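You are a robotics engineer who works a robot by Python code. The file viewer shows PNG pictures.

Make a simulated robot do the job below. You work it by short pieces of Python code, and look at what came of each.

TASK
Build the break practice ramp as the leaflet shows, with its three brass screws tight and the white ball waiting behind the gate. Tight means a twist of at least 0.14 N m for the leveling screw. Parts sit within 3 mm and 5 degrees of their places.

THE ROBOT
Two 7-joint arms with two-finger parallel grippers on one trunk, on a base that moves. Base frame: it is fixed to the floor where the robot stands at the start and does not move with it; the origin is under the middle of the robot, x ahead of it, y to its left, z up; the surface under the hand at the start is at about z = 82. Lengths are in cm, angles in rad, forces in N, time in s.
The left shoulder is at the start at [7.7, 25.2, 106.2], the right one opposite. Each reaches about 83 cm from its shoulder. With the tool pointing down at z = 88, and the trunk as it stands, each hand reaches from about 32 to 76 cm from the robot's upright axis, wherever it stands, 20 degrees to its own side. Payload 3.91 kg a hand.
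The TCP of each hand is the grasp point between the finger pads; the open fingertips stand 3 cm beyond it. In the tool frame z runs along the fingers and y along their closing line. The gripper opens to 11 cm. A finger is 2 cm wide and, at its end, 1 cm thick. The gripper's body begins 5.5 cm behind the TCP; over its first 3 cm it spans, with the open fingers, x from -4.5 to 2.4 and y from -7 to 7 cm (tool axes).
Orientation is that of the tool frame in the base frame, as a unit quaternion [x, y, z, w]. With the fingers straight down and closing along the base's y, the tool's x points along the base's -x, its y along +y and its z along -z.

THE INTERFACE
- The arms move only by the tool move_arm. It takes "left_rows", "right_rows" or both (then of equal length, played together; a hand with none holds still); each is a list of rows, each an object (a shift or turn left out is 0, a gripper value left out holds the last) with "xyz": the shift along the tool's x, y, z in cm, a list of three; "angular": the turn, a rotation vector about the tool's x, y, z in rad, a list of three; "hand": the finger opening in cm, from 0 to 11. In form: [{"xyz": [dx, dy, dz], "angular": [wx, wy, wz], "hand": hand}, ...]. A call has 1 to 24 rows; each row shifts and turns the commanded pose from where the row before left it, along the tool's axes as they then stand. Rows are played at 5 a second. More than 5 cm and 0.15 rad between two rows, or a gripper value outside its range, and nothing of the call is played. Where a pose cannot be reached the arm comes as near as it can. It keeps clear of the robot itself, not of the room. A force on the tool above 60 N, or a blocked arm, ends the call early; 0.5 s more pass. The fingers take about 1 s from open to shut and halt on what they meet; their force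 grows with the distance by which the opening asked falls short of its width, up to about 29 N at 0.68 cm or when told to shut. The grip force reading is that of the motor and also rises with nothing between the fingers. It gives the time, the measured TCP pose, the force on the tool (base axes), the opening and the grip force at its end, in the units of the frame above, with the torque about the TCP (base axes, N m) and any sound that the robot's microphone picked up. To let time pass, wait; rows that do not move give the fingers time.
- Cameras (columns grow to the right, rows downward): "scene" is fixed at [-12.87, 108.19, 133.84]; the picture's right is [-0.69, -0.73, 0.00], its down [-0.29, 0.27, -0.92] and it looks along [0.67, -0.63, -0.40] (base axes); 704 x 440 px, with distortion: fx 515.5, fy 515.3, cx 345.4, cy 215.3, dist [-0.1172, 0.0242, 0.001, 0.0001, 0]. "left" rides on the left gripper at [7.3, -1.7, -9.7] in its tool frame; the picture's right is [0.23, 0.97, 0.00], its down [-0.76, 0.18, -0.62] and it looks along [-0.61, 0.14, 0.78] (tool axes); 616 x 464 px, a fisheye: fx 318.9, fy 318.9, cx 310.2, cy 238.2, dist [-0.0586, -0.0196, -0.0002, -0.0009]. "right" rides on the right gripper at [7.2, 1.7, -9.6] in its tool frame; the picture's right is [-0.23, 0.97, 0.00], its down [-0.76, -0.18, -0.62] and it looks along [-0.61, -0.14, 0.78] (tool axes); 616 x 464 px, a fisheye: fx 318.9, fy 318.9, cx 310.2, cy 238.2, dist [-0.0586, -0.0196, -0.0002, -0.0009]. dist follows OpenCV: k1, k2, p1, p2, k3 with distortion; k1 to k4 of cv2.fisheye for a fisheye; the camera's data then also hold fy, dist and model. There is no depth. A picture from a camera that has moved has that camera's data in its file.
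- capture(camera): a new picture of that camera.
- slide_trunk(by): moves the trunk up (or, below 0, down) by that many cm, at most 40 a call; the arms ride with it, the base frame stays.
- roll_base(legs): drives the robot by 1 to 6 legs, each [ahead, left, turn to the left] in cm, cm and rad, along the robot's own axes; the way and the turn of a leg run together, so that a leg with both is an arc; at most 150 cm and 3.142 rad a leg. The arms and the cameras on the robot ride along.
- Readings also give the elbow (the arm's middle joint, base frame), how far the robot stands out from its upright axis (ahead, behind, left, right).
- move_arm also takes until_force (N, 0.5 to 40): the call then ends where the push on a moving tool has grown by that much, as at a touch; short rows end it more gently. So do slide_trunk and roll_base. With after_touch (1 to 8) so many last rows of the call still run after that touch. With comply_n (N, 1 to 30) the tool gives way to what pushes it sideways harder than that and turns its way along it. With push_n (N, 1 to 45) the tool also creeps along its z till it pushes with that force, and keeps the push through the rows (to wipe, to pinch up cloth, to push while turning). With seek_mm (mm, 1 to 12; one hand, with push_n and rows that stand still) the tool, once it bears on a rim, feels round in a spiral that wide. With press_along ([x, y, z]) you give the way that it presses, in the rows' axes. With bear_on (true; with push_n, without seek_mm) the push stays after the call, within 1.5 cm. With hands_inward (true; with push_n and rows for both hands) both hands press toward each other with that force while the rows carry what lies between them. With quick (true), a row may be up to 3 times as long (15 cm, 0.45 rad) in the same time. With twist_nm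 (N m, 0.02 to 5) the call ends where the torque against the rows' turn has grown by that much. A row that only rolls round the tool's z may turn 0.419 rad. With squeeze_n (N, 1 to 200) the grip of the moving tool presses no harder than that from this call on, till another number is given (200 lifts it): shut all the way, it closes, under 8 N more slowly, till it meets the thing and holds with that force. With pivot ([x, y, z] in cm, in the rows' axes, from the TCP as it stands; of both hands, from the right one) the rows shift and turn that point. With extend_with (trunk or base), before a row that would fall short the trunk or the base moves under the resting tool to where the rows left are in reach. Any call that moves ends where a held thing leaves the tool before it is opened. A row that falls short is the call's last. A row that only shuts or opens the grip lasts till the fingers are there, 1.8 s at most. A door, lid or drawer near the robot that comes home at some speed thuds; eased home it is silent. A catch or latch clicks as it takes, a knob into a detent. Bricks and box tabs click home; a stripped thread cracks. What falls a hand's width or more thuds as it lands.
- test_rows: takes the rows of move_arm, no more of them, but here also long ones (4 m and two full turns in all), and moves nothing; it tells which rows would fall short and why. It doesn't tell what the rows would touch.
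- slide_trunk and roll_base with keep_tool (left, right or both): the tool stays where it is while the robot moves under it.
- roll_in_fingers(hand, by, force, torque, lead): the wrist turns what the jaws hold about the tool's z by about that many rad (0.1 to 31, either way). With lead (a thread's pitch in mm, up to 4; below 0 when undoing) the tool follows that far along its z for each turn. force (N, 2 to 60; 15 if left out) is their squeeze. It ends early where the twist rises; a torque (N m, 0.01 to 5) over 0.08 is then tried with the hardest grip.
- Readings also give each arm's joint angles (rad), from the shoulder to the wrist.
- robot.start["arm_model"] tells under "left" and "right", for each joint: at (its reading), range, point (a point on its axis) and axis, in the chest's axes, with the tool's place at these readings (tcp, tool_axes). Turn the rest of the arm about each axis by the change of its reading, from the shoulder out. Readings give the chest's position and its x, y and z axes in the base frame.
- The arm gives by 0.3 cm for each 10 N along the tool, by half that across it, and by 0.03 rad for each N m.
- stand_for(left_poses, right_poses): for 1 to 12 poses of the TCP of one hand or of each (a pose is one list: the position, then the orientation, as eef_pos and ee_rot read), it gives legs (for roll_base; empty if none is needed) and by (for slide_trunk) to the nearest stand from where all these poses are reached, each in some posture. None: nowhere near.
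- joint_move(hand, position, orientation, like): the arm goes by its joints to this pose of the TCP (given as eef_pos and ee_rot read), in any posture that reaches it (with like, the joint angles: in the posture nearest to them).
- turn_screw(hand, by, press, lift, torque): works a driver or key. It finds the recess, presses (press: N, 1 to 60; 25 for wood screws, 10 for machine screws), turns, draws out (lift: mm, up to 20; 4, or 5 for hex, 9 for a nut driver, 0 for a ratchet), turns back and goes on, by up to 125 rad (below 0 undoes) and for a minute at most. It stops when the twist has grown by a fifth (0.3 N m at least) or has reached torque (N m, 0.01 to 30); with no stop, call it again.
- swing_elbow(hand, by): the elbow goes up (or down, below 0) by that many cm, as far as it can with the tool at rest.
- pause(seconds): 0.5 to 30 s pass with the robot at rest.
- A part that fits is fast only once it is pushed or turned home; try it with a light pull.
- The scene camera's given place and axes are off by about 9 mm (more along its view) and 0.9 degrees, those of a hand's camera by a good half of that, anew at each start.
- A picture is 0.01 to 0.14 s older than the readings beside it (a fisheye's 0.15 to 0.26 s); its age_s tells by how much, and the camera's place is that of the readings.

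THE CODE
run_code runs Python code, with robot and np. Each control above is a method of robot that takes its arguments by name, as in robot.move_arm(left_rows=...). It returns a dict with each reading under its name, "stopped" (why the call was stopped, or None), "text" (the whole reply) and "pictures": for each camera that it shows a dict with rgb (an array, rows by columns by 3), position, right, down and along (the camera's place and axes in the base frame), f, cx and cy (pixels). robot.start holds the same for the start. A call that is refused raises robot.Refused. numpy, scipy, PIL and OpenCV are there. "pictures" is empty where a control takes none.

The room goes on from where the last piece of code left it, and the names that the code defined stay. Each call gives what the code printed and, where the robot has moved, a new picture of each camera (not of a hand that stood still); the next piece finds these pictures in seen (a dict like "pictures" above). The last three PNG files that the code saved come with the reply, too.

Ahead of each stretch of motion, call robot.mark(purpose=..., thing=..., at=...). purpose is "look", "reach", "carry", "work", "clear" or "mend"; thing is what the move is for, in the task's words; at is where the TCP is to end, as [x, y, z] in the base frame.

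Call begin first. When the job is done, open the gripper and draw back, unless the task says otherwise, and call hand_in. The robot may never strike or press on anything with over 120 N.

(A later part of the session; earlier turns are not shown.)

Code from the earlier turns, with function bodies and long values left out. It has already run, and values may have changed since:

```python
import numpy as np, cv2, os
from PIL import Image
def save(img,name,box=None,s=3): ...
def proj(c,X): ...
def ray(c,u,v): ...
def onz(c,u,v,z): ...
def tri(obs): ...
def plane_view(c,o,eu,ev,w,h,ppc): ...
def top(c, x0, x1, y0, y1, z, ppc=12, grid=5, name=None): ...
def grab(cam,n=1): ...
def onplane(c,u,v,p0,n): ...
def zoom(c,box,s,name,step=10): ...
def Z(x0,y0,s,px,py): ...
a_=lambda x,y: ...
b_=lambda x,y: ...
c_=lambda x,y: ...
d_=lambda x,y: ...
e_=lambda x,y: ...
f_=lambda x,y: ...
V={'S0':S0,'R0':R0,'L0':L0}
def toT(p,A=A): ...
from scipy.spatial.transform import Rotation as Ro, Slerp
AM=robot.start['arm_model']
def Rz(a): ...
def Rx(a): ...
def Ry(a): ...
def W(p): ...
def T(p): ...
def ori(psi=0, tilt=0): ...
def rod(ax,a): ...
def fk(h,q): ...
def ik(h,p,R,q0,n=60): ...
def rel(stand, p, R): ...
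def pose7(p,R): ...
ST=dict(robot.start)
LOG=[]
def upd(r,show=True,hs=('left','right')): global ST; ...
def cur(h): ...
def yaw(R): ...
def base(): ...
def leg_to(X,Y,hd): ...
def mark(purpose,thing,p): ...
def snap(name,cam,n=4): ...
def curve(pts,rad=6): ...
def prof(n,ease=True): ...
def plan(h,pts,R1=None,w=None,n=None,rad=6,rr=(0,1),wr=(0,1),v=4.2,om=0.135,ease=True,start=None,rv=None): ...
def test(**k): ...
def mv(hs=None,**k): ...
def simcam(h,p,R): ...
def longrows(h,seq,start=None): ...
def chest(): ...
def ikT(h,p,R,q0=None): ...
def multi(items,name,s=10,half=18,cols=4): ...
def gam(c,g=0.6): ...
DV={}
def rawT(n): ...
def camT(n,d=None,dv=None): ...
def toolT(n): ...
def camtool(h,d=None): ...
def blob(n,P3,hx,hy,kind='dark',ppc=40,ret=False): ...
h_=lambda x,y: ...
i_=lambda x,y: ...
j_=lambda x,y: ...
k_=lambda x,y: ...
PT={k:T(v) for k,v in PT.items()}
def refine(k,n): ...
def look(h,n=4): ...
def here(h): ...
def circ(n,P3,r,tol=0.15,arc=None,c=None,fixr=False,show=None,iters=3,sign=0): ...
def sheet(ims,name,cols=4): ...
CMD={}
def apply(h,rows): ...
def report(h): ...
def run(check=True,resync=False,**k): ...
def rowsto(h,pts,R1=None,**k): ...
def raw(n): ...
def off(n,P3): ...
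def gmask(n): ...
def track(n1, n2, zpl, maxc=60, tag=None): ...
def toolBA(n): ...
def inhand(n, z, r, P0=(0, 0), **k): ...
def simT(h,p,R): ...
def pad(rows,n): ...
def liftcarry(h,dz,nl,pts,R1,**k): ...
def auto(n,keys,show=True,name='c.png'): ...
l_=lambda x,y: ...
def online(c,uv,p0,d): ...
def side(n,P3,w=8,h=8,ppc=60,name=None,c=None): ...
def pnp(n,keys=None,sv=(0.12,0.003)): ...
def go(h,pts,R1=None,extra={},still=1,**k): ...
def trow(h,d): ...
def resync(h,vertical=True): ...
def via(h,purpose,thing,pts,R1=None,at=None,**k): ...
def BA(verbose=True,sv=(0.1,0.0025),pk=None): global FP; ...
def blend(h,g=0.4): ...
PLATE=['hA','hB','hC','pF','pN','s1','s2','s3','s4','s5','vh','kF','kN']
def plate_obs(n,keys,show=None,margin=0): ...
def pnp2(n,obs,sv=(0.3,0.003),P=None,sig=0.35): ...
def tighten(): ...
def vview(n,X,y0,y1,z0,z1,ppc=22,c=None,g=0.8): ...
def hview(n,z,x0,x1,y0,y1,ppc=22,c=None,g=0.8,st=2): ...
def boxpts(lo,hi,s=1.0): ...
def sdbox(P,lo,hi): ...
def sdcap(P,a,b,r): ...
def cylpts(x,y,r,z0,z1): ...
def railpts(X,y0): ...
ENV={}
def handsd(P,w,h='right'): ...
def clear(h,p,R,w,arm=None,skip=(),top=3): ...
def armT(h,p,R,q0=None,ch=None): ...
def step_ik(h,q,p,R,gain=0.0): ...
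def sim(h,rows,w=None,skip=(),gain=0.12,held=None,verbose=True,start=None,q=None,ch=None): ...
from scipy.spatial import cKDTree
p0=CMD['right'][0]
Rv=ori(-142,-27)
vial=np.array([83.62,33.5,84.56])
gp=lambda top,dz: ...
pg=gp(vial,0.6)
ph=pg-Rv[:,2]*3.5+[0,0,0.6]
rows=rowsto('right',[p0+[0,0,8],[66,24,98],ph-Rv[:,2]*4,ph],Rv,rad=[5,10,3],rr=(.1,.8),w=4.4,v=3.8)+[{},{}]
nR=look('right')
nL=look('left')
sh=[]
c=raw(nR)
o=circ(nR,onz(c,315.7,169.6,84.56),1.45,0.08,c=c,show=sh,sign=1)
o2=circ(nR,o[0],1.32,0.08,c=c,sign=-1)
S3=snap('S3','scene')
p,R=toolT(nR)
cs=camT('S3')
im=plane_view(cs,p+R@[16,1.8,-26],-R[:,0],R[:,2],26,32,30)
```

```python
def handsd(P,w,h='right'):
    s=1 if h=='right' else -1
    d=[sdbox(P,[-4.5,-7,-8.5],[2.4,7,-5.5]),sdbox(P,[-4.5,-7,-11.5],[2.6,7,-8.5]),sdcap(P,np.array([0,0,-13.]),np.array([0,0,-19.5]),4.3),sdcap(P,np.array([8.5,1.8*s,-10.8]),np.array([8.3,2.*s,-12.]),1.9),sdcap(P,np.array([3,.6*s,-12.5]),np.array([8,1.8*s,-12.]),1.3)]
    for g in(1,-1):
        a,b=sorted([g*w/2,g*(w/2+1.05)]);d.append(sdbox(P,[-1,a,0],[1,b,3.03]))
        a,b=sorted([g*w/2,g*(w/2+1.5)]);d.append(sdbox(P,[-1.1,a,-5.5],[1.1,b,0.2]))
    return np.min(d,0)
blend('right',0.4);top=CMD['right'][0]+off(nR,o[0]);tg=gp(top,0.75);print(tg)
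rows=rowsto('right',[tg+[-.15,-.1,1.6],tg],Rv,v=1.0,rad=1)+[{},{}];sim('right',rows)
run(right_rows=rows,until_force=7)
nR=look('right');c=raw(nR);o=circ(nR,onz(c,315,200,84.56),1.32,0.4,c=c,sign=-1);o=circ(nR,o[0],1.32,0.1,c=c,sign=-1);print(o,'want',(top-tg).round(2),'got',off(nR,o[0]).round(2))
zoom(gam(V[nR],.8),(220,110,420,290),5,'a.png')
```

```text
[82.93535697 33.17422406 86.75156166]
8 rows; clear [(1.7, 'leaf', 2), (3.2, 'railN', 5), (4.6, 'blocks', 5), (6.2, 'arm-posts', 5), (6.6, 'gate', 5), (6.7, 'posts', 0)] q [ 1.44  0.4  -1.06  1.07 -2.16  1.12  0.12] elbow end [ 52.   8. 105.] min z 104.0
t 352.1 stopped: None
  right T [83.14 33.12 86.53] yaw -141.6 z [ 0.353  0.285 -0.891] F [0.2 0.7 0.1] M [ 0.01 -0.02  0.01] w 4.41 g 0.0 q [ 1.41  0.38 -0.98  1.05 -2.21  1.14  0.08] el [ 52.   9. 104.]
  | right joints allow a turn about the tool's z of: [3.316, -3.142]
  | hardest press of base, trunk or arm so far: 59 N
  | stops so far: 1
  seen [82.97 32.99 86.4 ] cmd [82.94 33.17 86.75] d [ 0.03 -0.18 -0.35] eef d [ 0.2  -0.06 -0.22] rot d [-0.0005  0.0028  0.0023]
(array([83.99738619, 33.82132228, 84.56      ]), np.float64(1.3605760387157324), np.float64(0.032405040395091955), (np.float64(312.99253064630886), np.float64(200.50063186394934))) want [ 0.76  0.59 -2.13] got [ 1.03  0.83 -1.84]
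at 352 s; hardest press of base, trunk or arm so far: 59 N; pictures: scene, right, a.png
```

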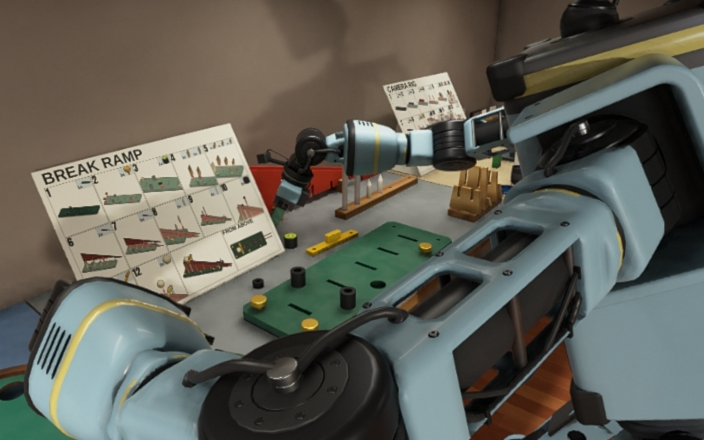

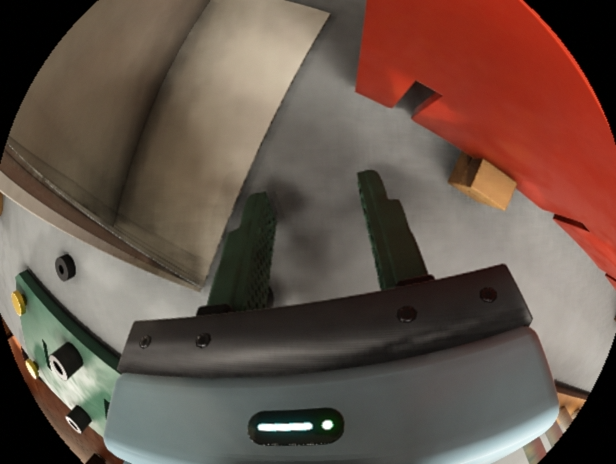

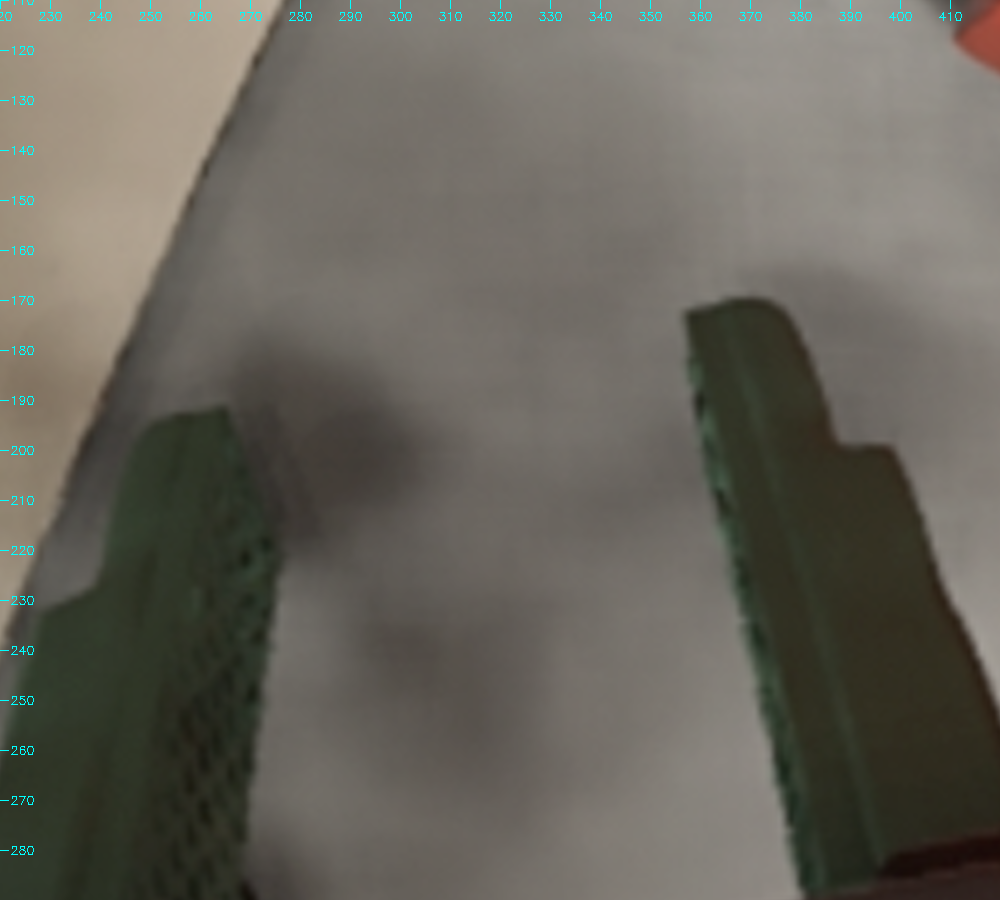

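```python
print(LOG[-1][-300:])
S4=snap('S4','scene',6);nL=look('left')
Image.fromarray(np.hstack([zoom(S3,(260,205,320,265),12,None),zoom(S4,(260,205,320,265),12,None)])).save('a.png')
zoom(gam(V[nR],.6),(220,240,340,330),8,'b.png')
Image.fromarray(np.hstack([zoom(gam(V['L55']),(330,160,400,230),10,None),zoom(gam(V[nL]),(330,160,400,230),10,None)])).save('c.png')
print(onz(camT('S4'),291,236,84.56))
```

```text
left (down, up): [-44.6, 6.9]
robot x, y, heading: [6.32, 37.15, 0.37]
stands out: [73.1, 28.0, 62.2, 43.3]
chest position: [9.12, 38.29, 119.31]
chest axes: [[0.8668, 0.3393, -0.3654], [-0.3645, 0.9312, 0.0], [0.3403, 0.1332, 0.9309]]
hardest press of base, trunk or arm so far: 59 N
stops so far: 1
[76.03482863 35.18442218 84.56      ]
at 352 s; hardest press of base, trunk or arm so far: 59 N; pictures: a.png, b.png, c.png
```

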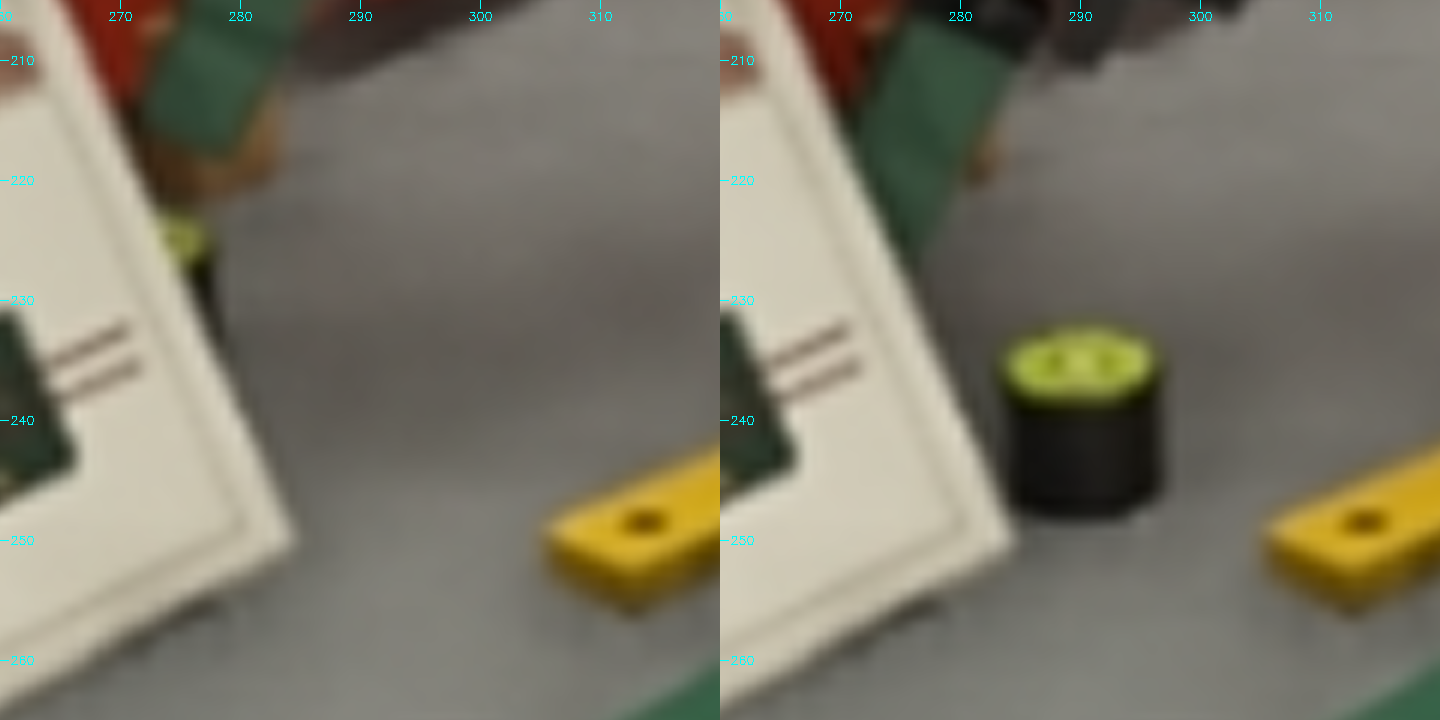

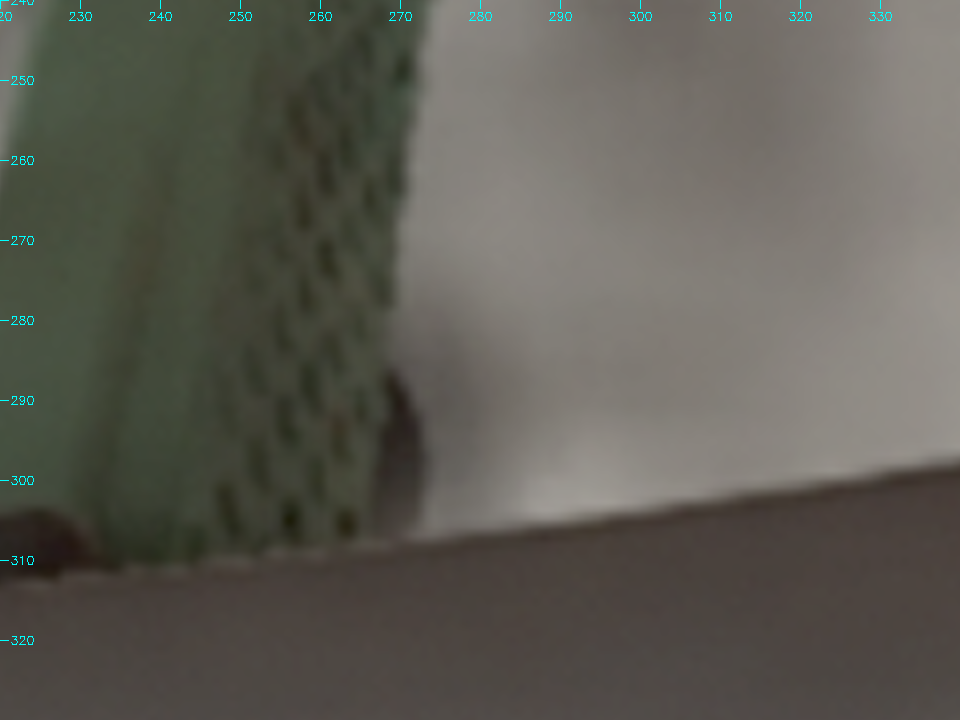

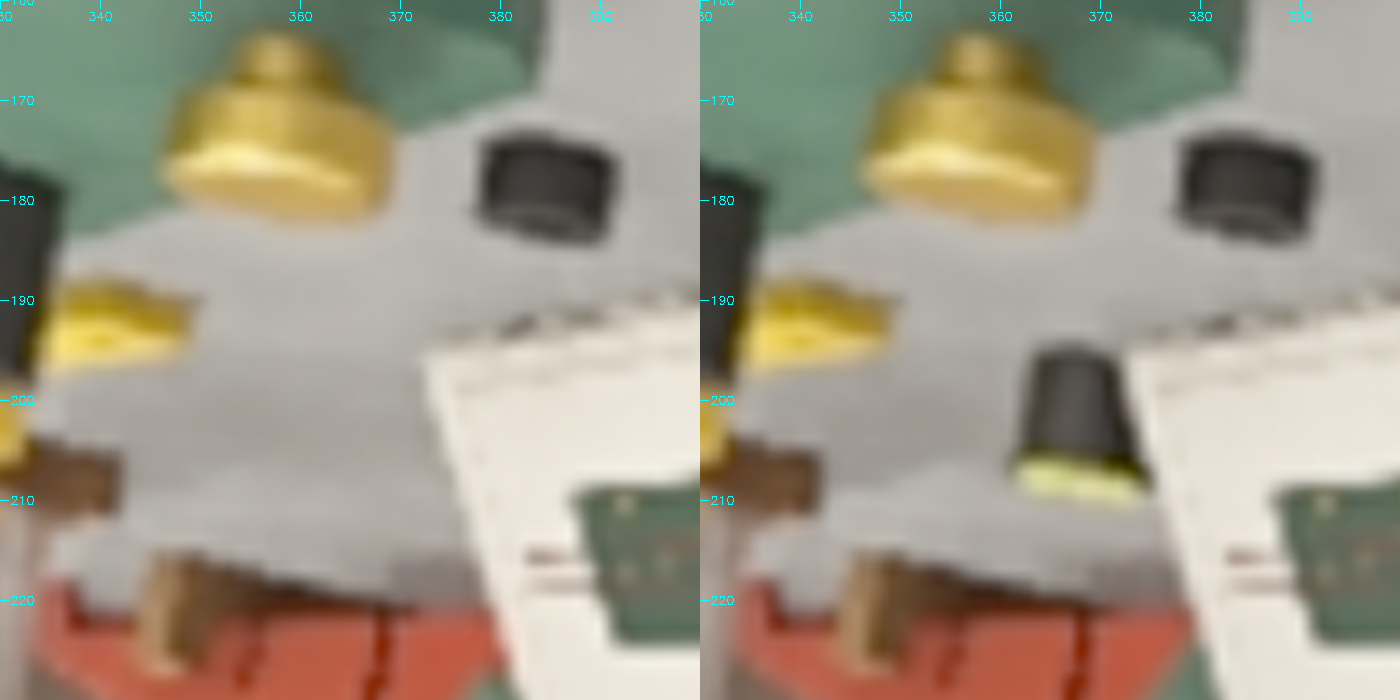

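```python
DV[nL]=DV['L15'].copy()
X,res=tri([(camT('S4'),290,235.2),(camT(nL),368,208.3)]);print(X,res,onz(camT('S4'),290,235.2,84.56))
vial=np.array([*onz(camT('S4'),290,235.2,84.56)[:2],84.56])
ENV['leaf']=np.array([[75.3+15.4*t,y,82+26.4*t] for t in np.linspace(0,1,60) for y in np.r_[38.05,np.arange(39,81,1.2)]]+[[90.7+3.8*t,y,108.4-26.4*t] for t in np.linspace(0,1,30) for y in(38.1,40,44)])
ENV['vial']=cylpts(vial[0],vial[1],1.47,82,84.56)
for tilt in(0,-10,-18):
    for psi in(-90,-100,-110,-125,-140):
        R=ori(psi,tilt);p=vial+[0,0,-0.7]-R@[0,0,3.0]
        print(tilt,psi,clear('right',p,R,4.2,skip=('vial',)),clear('right',p+[0,0,3],R,4.2,skip=('vial',),top=1))
```

```text
[76.7008471  34.79744637 84.39236932] [array([0.1, 0.1]), array([0.1, 0.1])] [76.4902588  35.02985933 84.56      ]
0 -90 [(0.4, 'leaf'), (1.6, 'gate'), (6.7, 'railN')] [(0.6, 'leaf')]
0 -100 [(1.4, 'leaf'), (1.5, 'gate'), (6.6, 'railN')] [(1.7, 'leaf')]
0 -110 [(1.0, 'leaf'), (1.5, 'gate'), (6.3, 'railN')] [(2.5, 'leaf')]
0 -125 [(-0.4, 'leaf'), (1.7, 'gate'), (6.5, 'railN')] [(1.0, 'leaf')]
0 -140 [(-1.6, 'leaf'), (2.4, 'gate'), (5.7, 'railN')] [(-0.1, 'leaf')]
-10 -90 [(1.6, 'gate'), (2.1, 'leaf'), (6.7, 'railN')] [(2.1, 'leaf')]
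-10 -100 [(1.4, 'gate'), (2.3, 'leaf'), (6.7, 'railN')] [(2.5, 'leaf')]
-10 -110 [(1.4, 'gate'), (2.0, 'leaf'), (6.8, 'railN')] [(2.9, 'leaf')]
-10 -125 [(1.4, 'leaf'), (1.7, 'gate'), (7.5, 'railN')] [(2.7, 'leaf')]
-10 -140 [(0.7, 'leaf'), (2.3, 'gate'), (6.9, 'railN')] [(2.1, 'leaf')]
-18 -90 [(1.5, 'gate'), (2.7, 'leaf'), (6.7, 'railN')] [(2.1, 'leaf')]
-18 -100 [(1.4, 'gate'), (2.4, 'leaf'), (6.9, 'railN')] [(2.5, 'leaf')]
-18 -110 [(1.4, 'gate'), (2.0, 'leaf'), (7.3, 'railN')] [(2.9, 'leaf')]
-18 -125 [(1.5, 'leaf'), (1.6, 'gate'), (8.2, 'railN')] [(2.8, 'leaf')]
-18 -140 [(0.9, 'leaf'), (2.3, 'gate'), (8.2, 'railN')] [(2.2, 'leaf')]
at 352 s; hardest press of base, trunk or arm so far: 59 N; pictures: none, as the robot has not moved
```

```python
blend('right',0.4);vial=np.array([76.6,34.9,84.5]);Rv=ori(-102,-10)
gp=lambda top,dz:np.array(top)+[0,0,-dz]-Rv@[0,0,3.0]
pg=gp(vial,0.7);p0=CMD['right'][0]
rows=rowsto('right',[p0+[-0.6,-0.8,4],pg+[0,-0.4,3.6],pg+[0,0,2.4]],Rv,rad=[3,1],v=2.2,om=0.11,rr=(.1,.95))+[{},{}];sim('right',rows)
mark('mend','level vial (it has moved; reach for it again)',pg)
run(right_rows=rows)
nR=look('right');c=raw(nR);uv=proj(c,vial)[0];print(uv)
im=V[nR]['rgb'].astype(int);m=((im[...,1]>120)&(im[...,1]-im[...,2]>60)&(im[...,1]>im[...,0])).astype(np.uint8);k,lab,stt,cen=cv2.connectedComponentsWithStats(m);i=1+stt[1:,4].argmax();print(cen[i])
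sh=[];o=circ(nR,onz(c,*cen[i],84.56),1.32,0.15,c=c,sign=-1,show=sh);print(o,off(nR,o[0]));sheet(sh,'a.png',1)
```

```text
12 rows; clear [(1.7, 'vial', 9), (1.9, 'leaf', 3), (2.9, 'railN', 2), (3.3, 'gate', 9), (4.5, 'blocks', 0), (6.1, 'arm-posts', 0)] q [ 1.58  0.38 -1.21  1.09 -1.89  1.45 -0.5 ] elbow end [ 54.  10. 108.] min z 104.0
t 354.5 stopped: None
  right T [76.44 34.47 89.41] yaw -102.4 z [ 0.042  0.171 -0.984] F [ 0.4 -0.2  0.9] M [-0.01  0.   -0.04] w 4.41 g 0.1 q [ 1.53  0.36 -1.1   1.09 -1.98  1.5  -0.51] el [ 53.  10. 107.]
  | right joints allow a turn about the tool's z of: [3.84, -2.443]
  | hardest press of base, trunk or arm so far: 59 N
  | stops so far: 1
  seen [76.46 34.33 89.3 ] cmd [76.49 34.39 89.15] d [-0.03 -0.06  0.15] eef d [-0.05  0.08  0.26] rot d [-0.0007 -0.0028 -0.006 ]
[315.24986871 184.61474148]
[317.625      188.32107843]
(array([76.60556402, 34.62610121, 84.56      ]), np.float64(1.3070284498812963), np.float64(0.007545138964493714), (np.float64(317.4344541828512), np.float64(189.16309163859728))) [ 0.14129185  0.29526482 -4.74231937]
at 355 s; hardest press of base, trunk or arm so far: 59 N; pictures: scene, right, a.png
```

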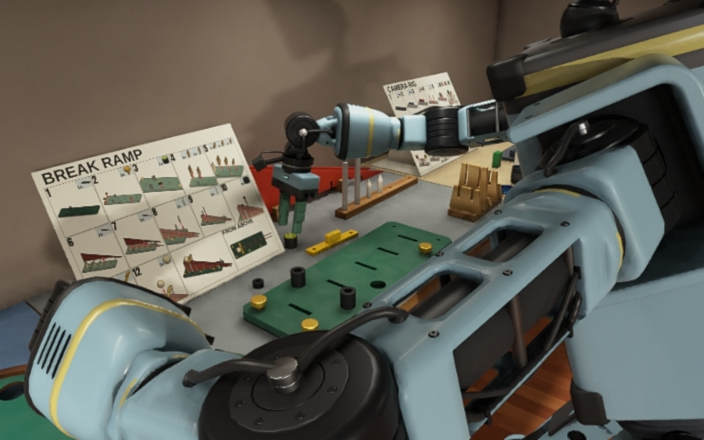

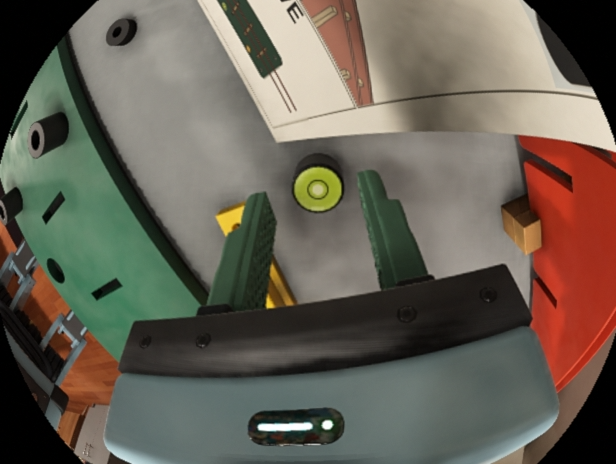

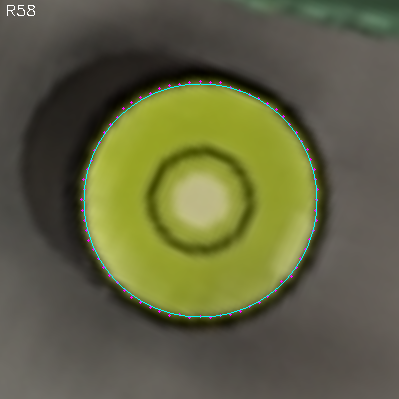

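```python
def yellow(n,c,z):
    im=V[n]['rgb'].astype(int);m=((im[...,1]>90)&(im[...,1]-im[...,2]>50)&(im[...,1]>im[...,0])).astype(np.uint8);k,lab,stt,cen=cv2.connectedComponentsWithStats(m);i=1+stt[1:,4].argmax()
    o=circ(n,onz(c,*cen[i],z),1.32,0.2,c=c,sign=-1);return circ(n,o[0],o[1],0.08,c=c,sign=-1)
blend('right',0.4);top=CMD['right'][0]+off(nR,o[0])+[0,0,-0.05];tg=gp(top,0.68)
mark('reach','level vial',tg)
rows=rowsto('right',[tg+[0,0,1.2],tg],Rv,v=0.8,rad=1,w=4.0)+[{},{}]
run(right_rows=rows)
nR=look('right');c=raw(nR);o=yellow(nR,c,toolT(nR)[0][2]+(top-tg)[2]);e=off(nR,o[0])-(top-tg);print(o,'err',e.round(2),(Rv.T@e).round(2))
if np.linalg.norm(e[:2])<0.4 and 1.25<o[1]<1.4:
    run(right_rows=[{'hand':0},{}],squeeze_n=20,check=False)
    nR=look('right');c=raw(nR);o=yellow(nR,c,toolT(nR)[0][2]+(top-tg)[2]);print(nR,o,off(nR,o[0]))
zoom(gam(V[nR],.8),(220,110,420,290),5,'a.png')
```

```text
t 355.8 stopped: None
  right T [76.43 34.27 86.59] yaw -102.4 z [ 0.042  0.171 -0.984] F [-0.2 -0.4  0.6] M [-0.03 -0.01 -0.05] w 4.01 g 0.1 q [ 1.5   0.35 -1.11  1.06 -1.99  1.45 -0.54] el [ 53.  10. 106.]
  | right joints allow a turn about the tool's z of: [3.84, -2.443]
  | hardest press of base, trunk or arm so far: 59 N
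  | stops so far: 1
  seen [76.47 34.14 86.53] cmd [76.49 34.19 86.84] d [-0.02 -0.04 -0.31] eef d [-0.05  0.08 -0.25] rot d [-0.0001 -0.0031 -0.0057]
(array([76.57291378, 34.5532603 , 84.25406076]), np.float64(1.3298974562848276), np.float64(0.007799598184507595), (np.float64(314.8891880580705), np.float64(205.21381658374452))) err [-0.01 -0.1   0.  ] [-0.1   0.02 -0.02]
t 357.0 stopped: None
  right T [76.43 34.27 86.58] yaw -102.1 z [ 0.041  0.171 -0.984] F [-0.1  0.   0.2] M [ 0.01  0.02 -0.01] w 2.89 g 19.1 q [ 1.5   0.35 -1.11  1.06 -1.99  1.45 -0.54] el [ 53.  10. 106.]
  | right joints allow a turn about the tool's z of: [3.84, -2.443]
  | hardest press of base, trunk or arm so far: 59 N
  | stops so far: 1
  seen [76.47 34.14 86.52] cmd [76.49 34.19 86.84] d [-0.02 -0.05 -0.32] eef d [-0.05  0.08 -0.26] rot d [-0.0003 -0.003  -0.0022]
R60 (array([76.528256  , 34.5527816 , 84.24558224]), np.float64(1.3329444829608459), np.float64(0.007730870229566089), (np.float64(314.0783045712866), np.float64(205.37129197766814))) [ 0.0616028   0.41753545 -2.27442326]
at 357 s; hardest press of base, trunk or arm so far: 59 N; pictures: scene, right, a.png
```

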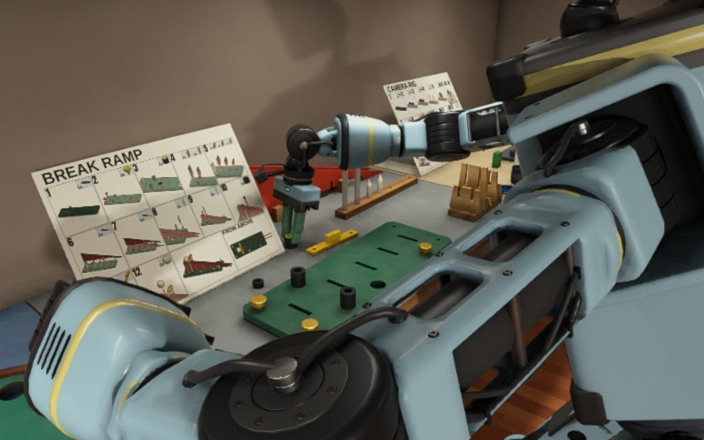

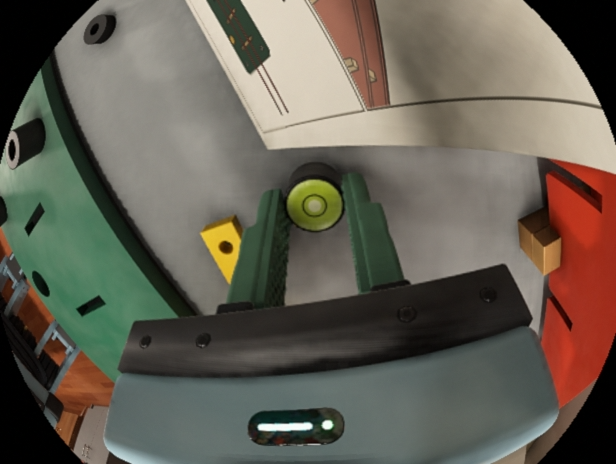

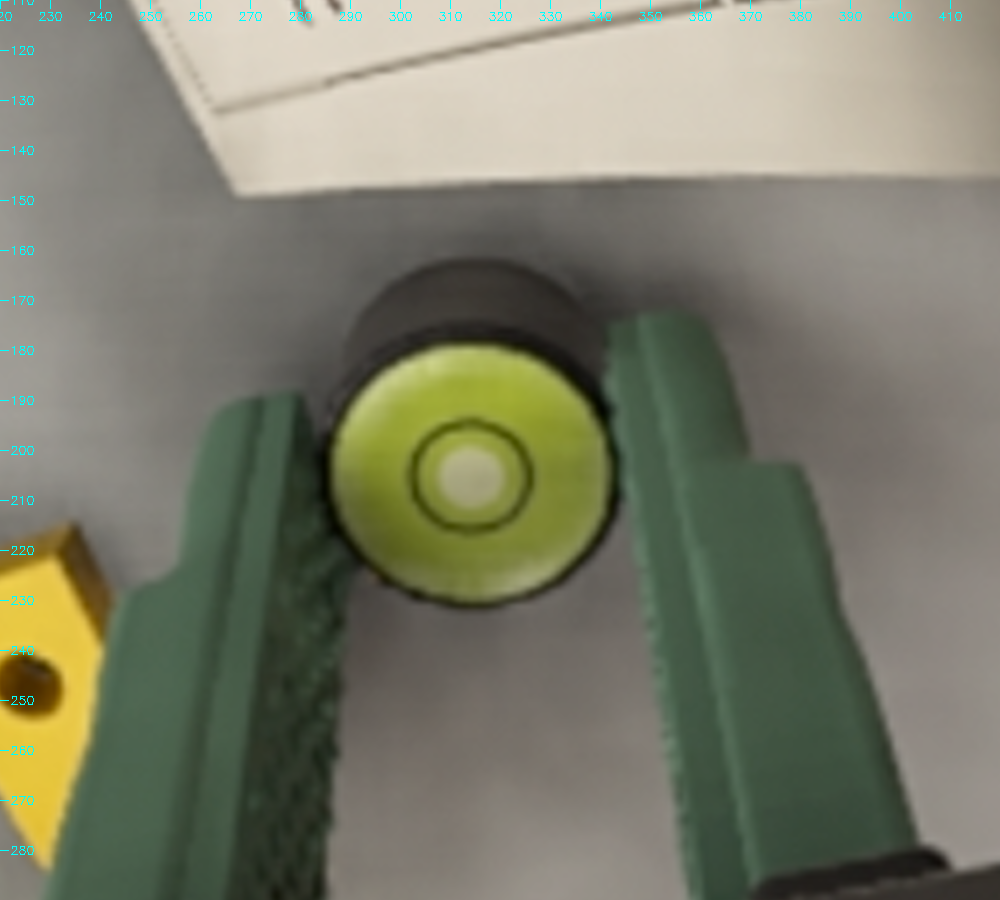

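```python
ENV.pop('vial');blend('right',0.4);p0=CMD['right'][0]
OV=np.array([0.06,0.40,-2.12]);vh=PT['vh']+[-0.05,0,0];ph=vh+[0,0,1.4+2.55]-OV
rows=rowsto('right',[p0+[-0.5,-0.5,6.5],ph+[0,0,3.5],ph],Rv,rad=[4,3],v=3.6)+[{},{}];sim('right',rows,gain=0);sim('right',rows)
mark('carry','level vial',ph-[0,0,3])
run(right_rows=rows)
nR=look('right');nL=look('left');DV[nL]=DV['L15'].copy();print(nR,nL)
ob=plate_obs(nR,['s2','s3','s4','s5','kN','kF','pF','pN'],show='c.png');p,R=pnp2(nR,ob)
zoom(gam(V[nR],.7),(240,110,400,260),6,'a.png');side(nL,PT['vh']+[0,0,1.5],7,6,120,'b.png')
```

```text
14 rows; clear [(2.3, 'gate', 0), (2.5, 'leaf', 0), (6.3, 'socks', 11), (6.7, 'railN', 0), (7.9, 'arm-leaf', 0), (8.9, 'arm-posts', 0)] q [ 1.3   0.47 -1.21  2.1  -2.11  1.7   0.3 ] elbow end [ 50.   6. 101.] min z 101.0
14 rows; clear [(2.3, 'gate', 0), (2.5, 'leaf', 0), (6.3, 'socks', 11), (6.7, 'railN', 0), (7.9, 'arm-leaf', 0), (8.9, 'arm-posts', 0)] q [ 1.42  0.51 -1.34  2.1  -2.05  1.6   0.36] elbow end [ 51.   5. 104.] min z 104.0
t 359.9 stopped: None
  right T [50.11 38.85 90.18] yaw -102.1 z [ 0.041  0.171 -0.984] F [-0.5 -0.4 -0.8] M [-0.02  0.02  0.02] w 2.89 g 19.5 q [ 1.32  0.48 -1.22  2.1  -2.1   1.7   0.31] el [ 50.   6. 101.]
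  | right joints allow a turn about the tool's z of: [2.967, -3.491]
  | hardest press of base, trunk or arm so far: 59 N
  | stops so far: 1
  seen [50.12 38.66 90.15] cmd [49.92 38.74 89.94] d [ 0.2  -0.08  0.21] eef d [0.19 0.11 0.24] rot d [ 0.0005 -0.0036 -0.0007]
R61 L62
pnp R61 {'s2': [-0.1, 0.3], 'kN': [0.0, -0.2]} 
 tool [50.11 38.8  90.08] z [ 0.0394  0.1698 -0.9847] yaw -102.18 raw [50.12 38.66 90.15] yaw -102.04
at 360 s; hardest press of base, trunk or arm so far: 59 N; pictures: scene, right, c.png, a.png, b.png
```

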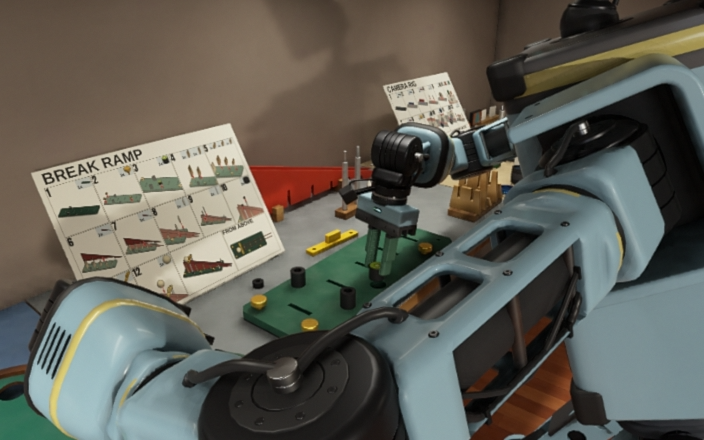

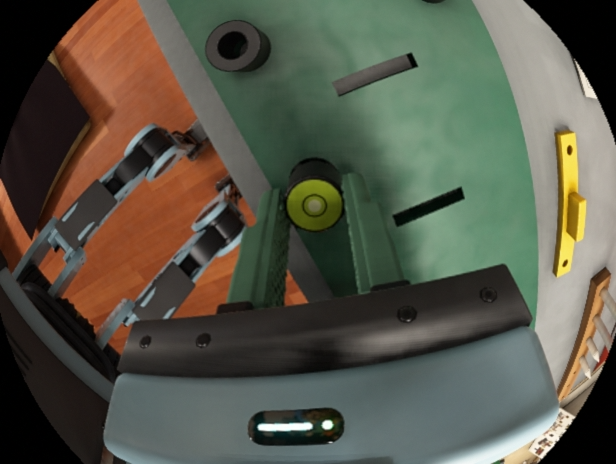

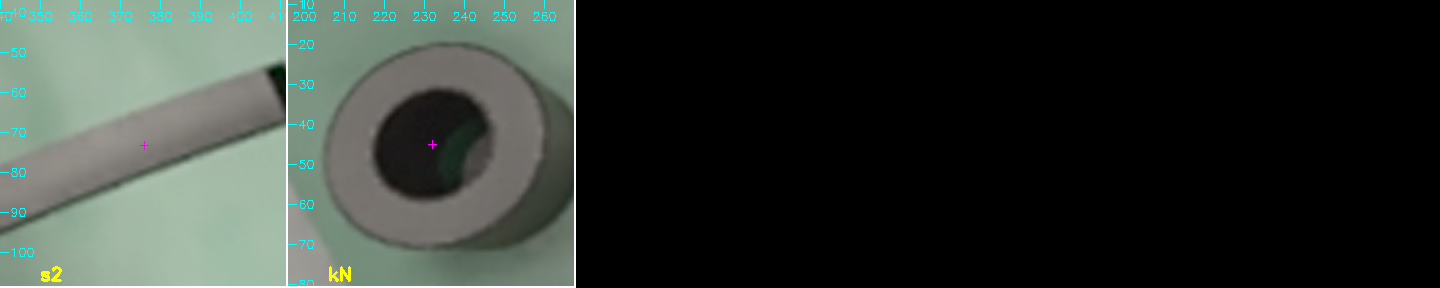

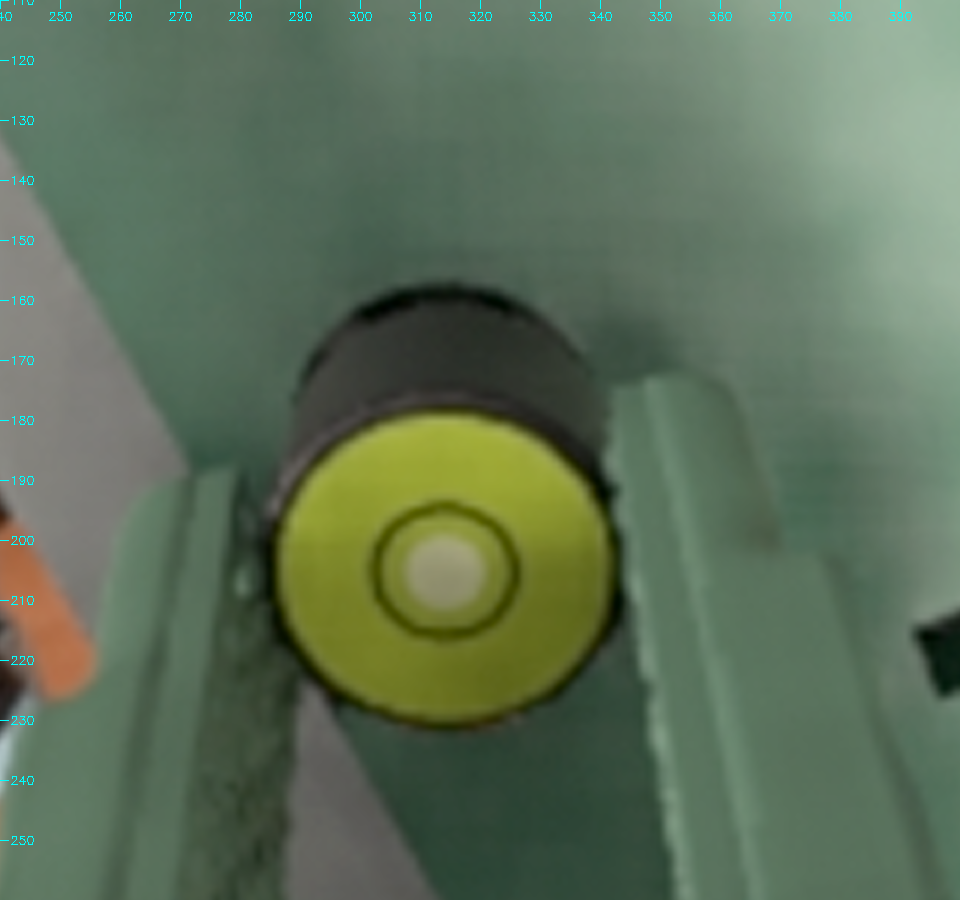

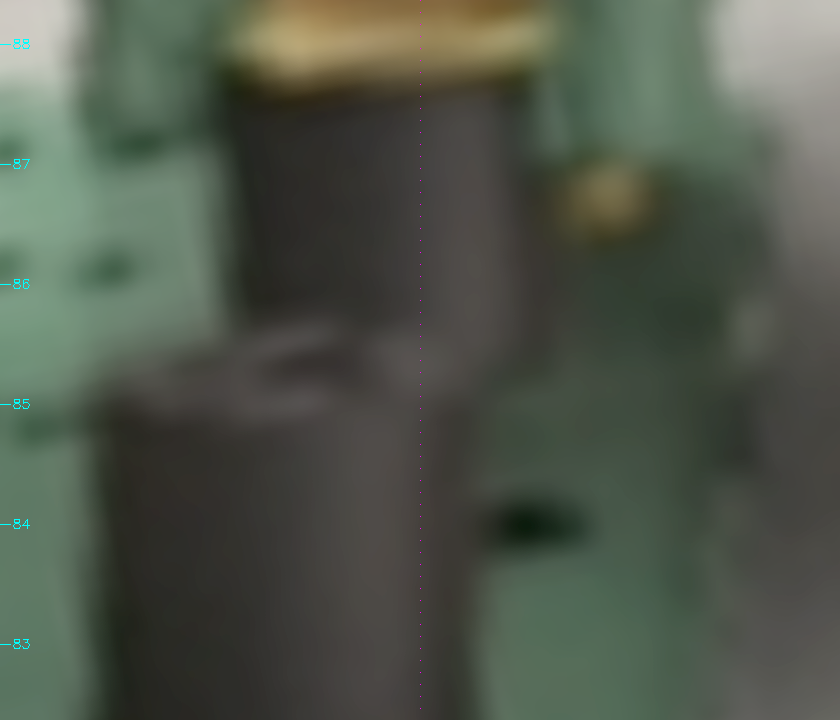

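```python
S_=np.array([PT[k] for k in('s1','s2','s3','s4','s5')]);dv_=S_[0]-S_[4];th0=np.arctan2(-dv_[0],dv_[1]);print(np.degrees(th0))
PO=np.array([*PT['s1'][:2],np.mean([PT[k][2] for k in('s1','s2','s3','s4','s5')])])
for k in PLATE:print(k,(Rz(th0).T@(PT[k]-PO)).round(2))
def pview(n,x0,x1,y0,y1,z=0,ppc=60,pose=None):
    c=camT(n);o,th=(PO,th0) if pose is None else pose;R=Rz(th)
    im=plane_view(c,o+R@[x1,y1,z],-R[:,1],-R[:,0],y1-y0,x1-x0,ppc);im=(255*(im/255.)**.7).astype(np.uint8)
    for y in range(int(np.ceil(y0)),int(y1)+1):
        q=int(round((y1-y)*ppc));cv2.putText(im,str(y),(q-8,14),0,.38,(0,255,255),1)
        for x in range(int(np.ceil(x0)),int(x1)+1):cv2.circle(im,(q,int(round((x1-x)*ppc))),0,(0,255,255),-1)
    for x in range(int(np.ceil(x0)),int(x1)+1):cv2.putText(im,str(x),(2,int(round((x1-x)*ppc))+4),0,.38,(0,255,255),1)
    return im
Image.fromarray(pview('R1',-10,10,-44,9,ppc=30)).save('a.png')
Image.fromarray(pview('R61',-10,10,-23,-2,ppc=55)).save('b.png')
```

```text
0.5420234587511618
hA [ 5.72  4.02 -0.  ]
hB [-5.85  3.99  0.01]
hC [ -6.6  -31.56   0.  ]
pF [  5.82 -39.06  -0.  ]
pN [ -5.79 -39.06   0.  ]
s1 [ 0.  0. -0.]
s2 [ -0.04 -10.51   0.  ]
s3 [ -0.03 -19.55   0.  ]
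s4 [-2.000e-02 -2.754e+01  0.000e+00]
s5 [ -0.   -35.55   0.  ]
vh [ -6.01 -15.01   0.  ]
kF [ 5.73 -6.01  3.01]
kN [-5.86 -6.02  3.05]
at 360 s; hardest press of base, trunk or arm so far: 59 N; pictures: a.png, b.png
```

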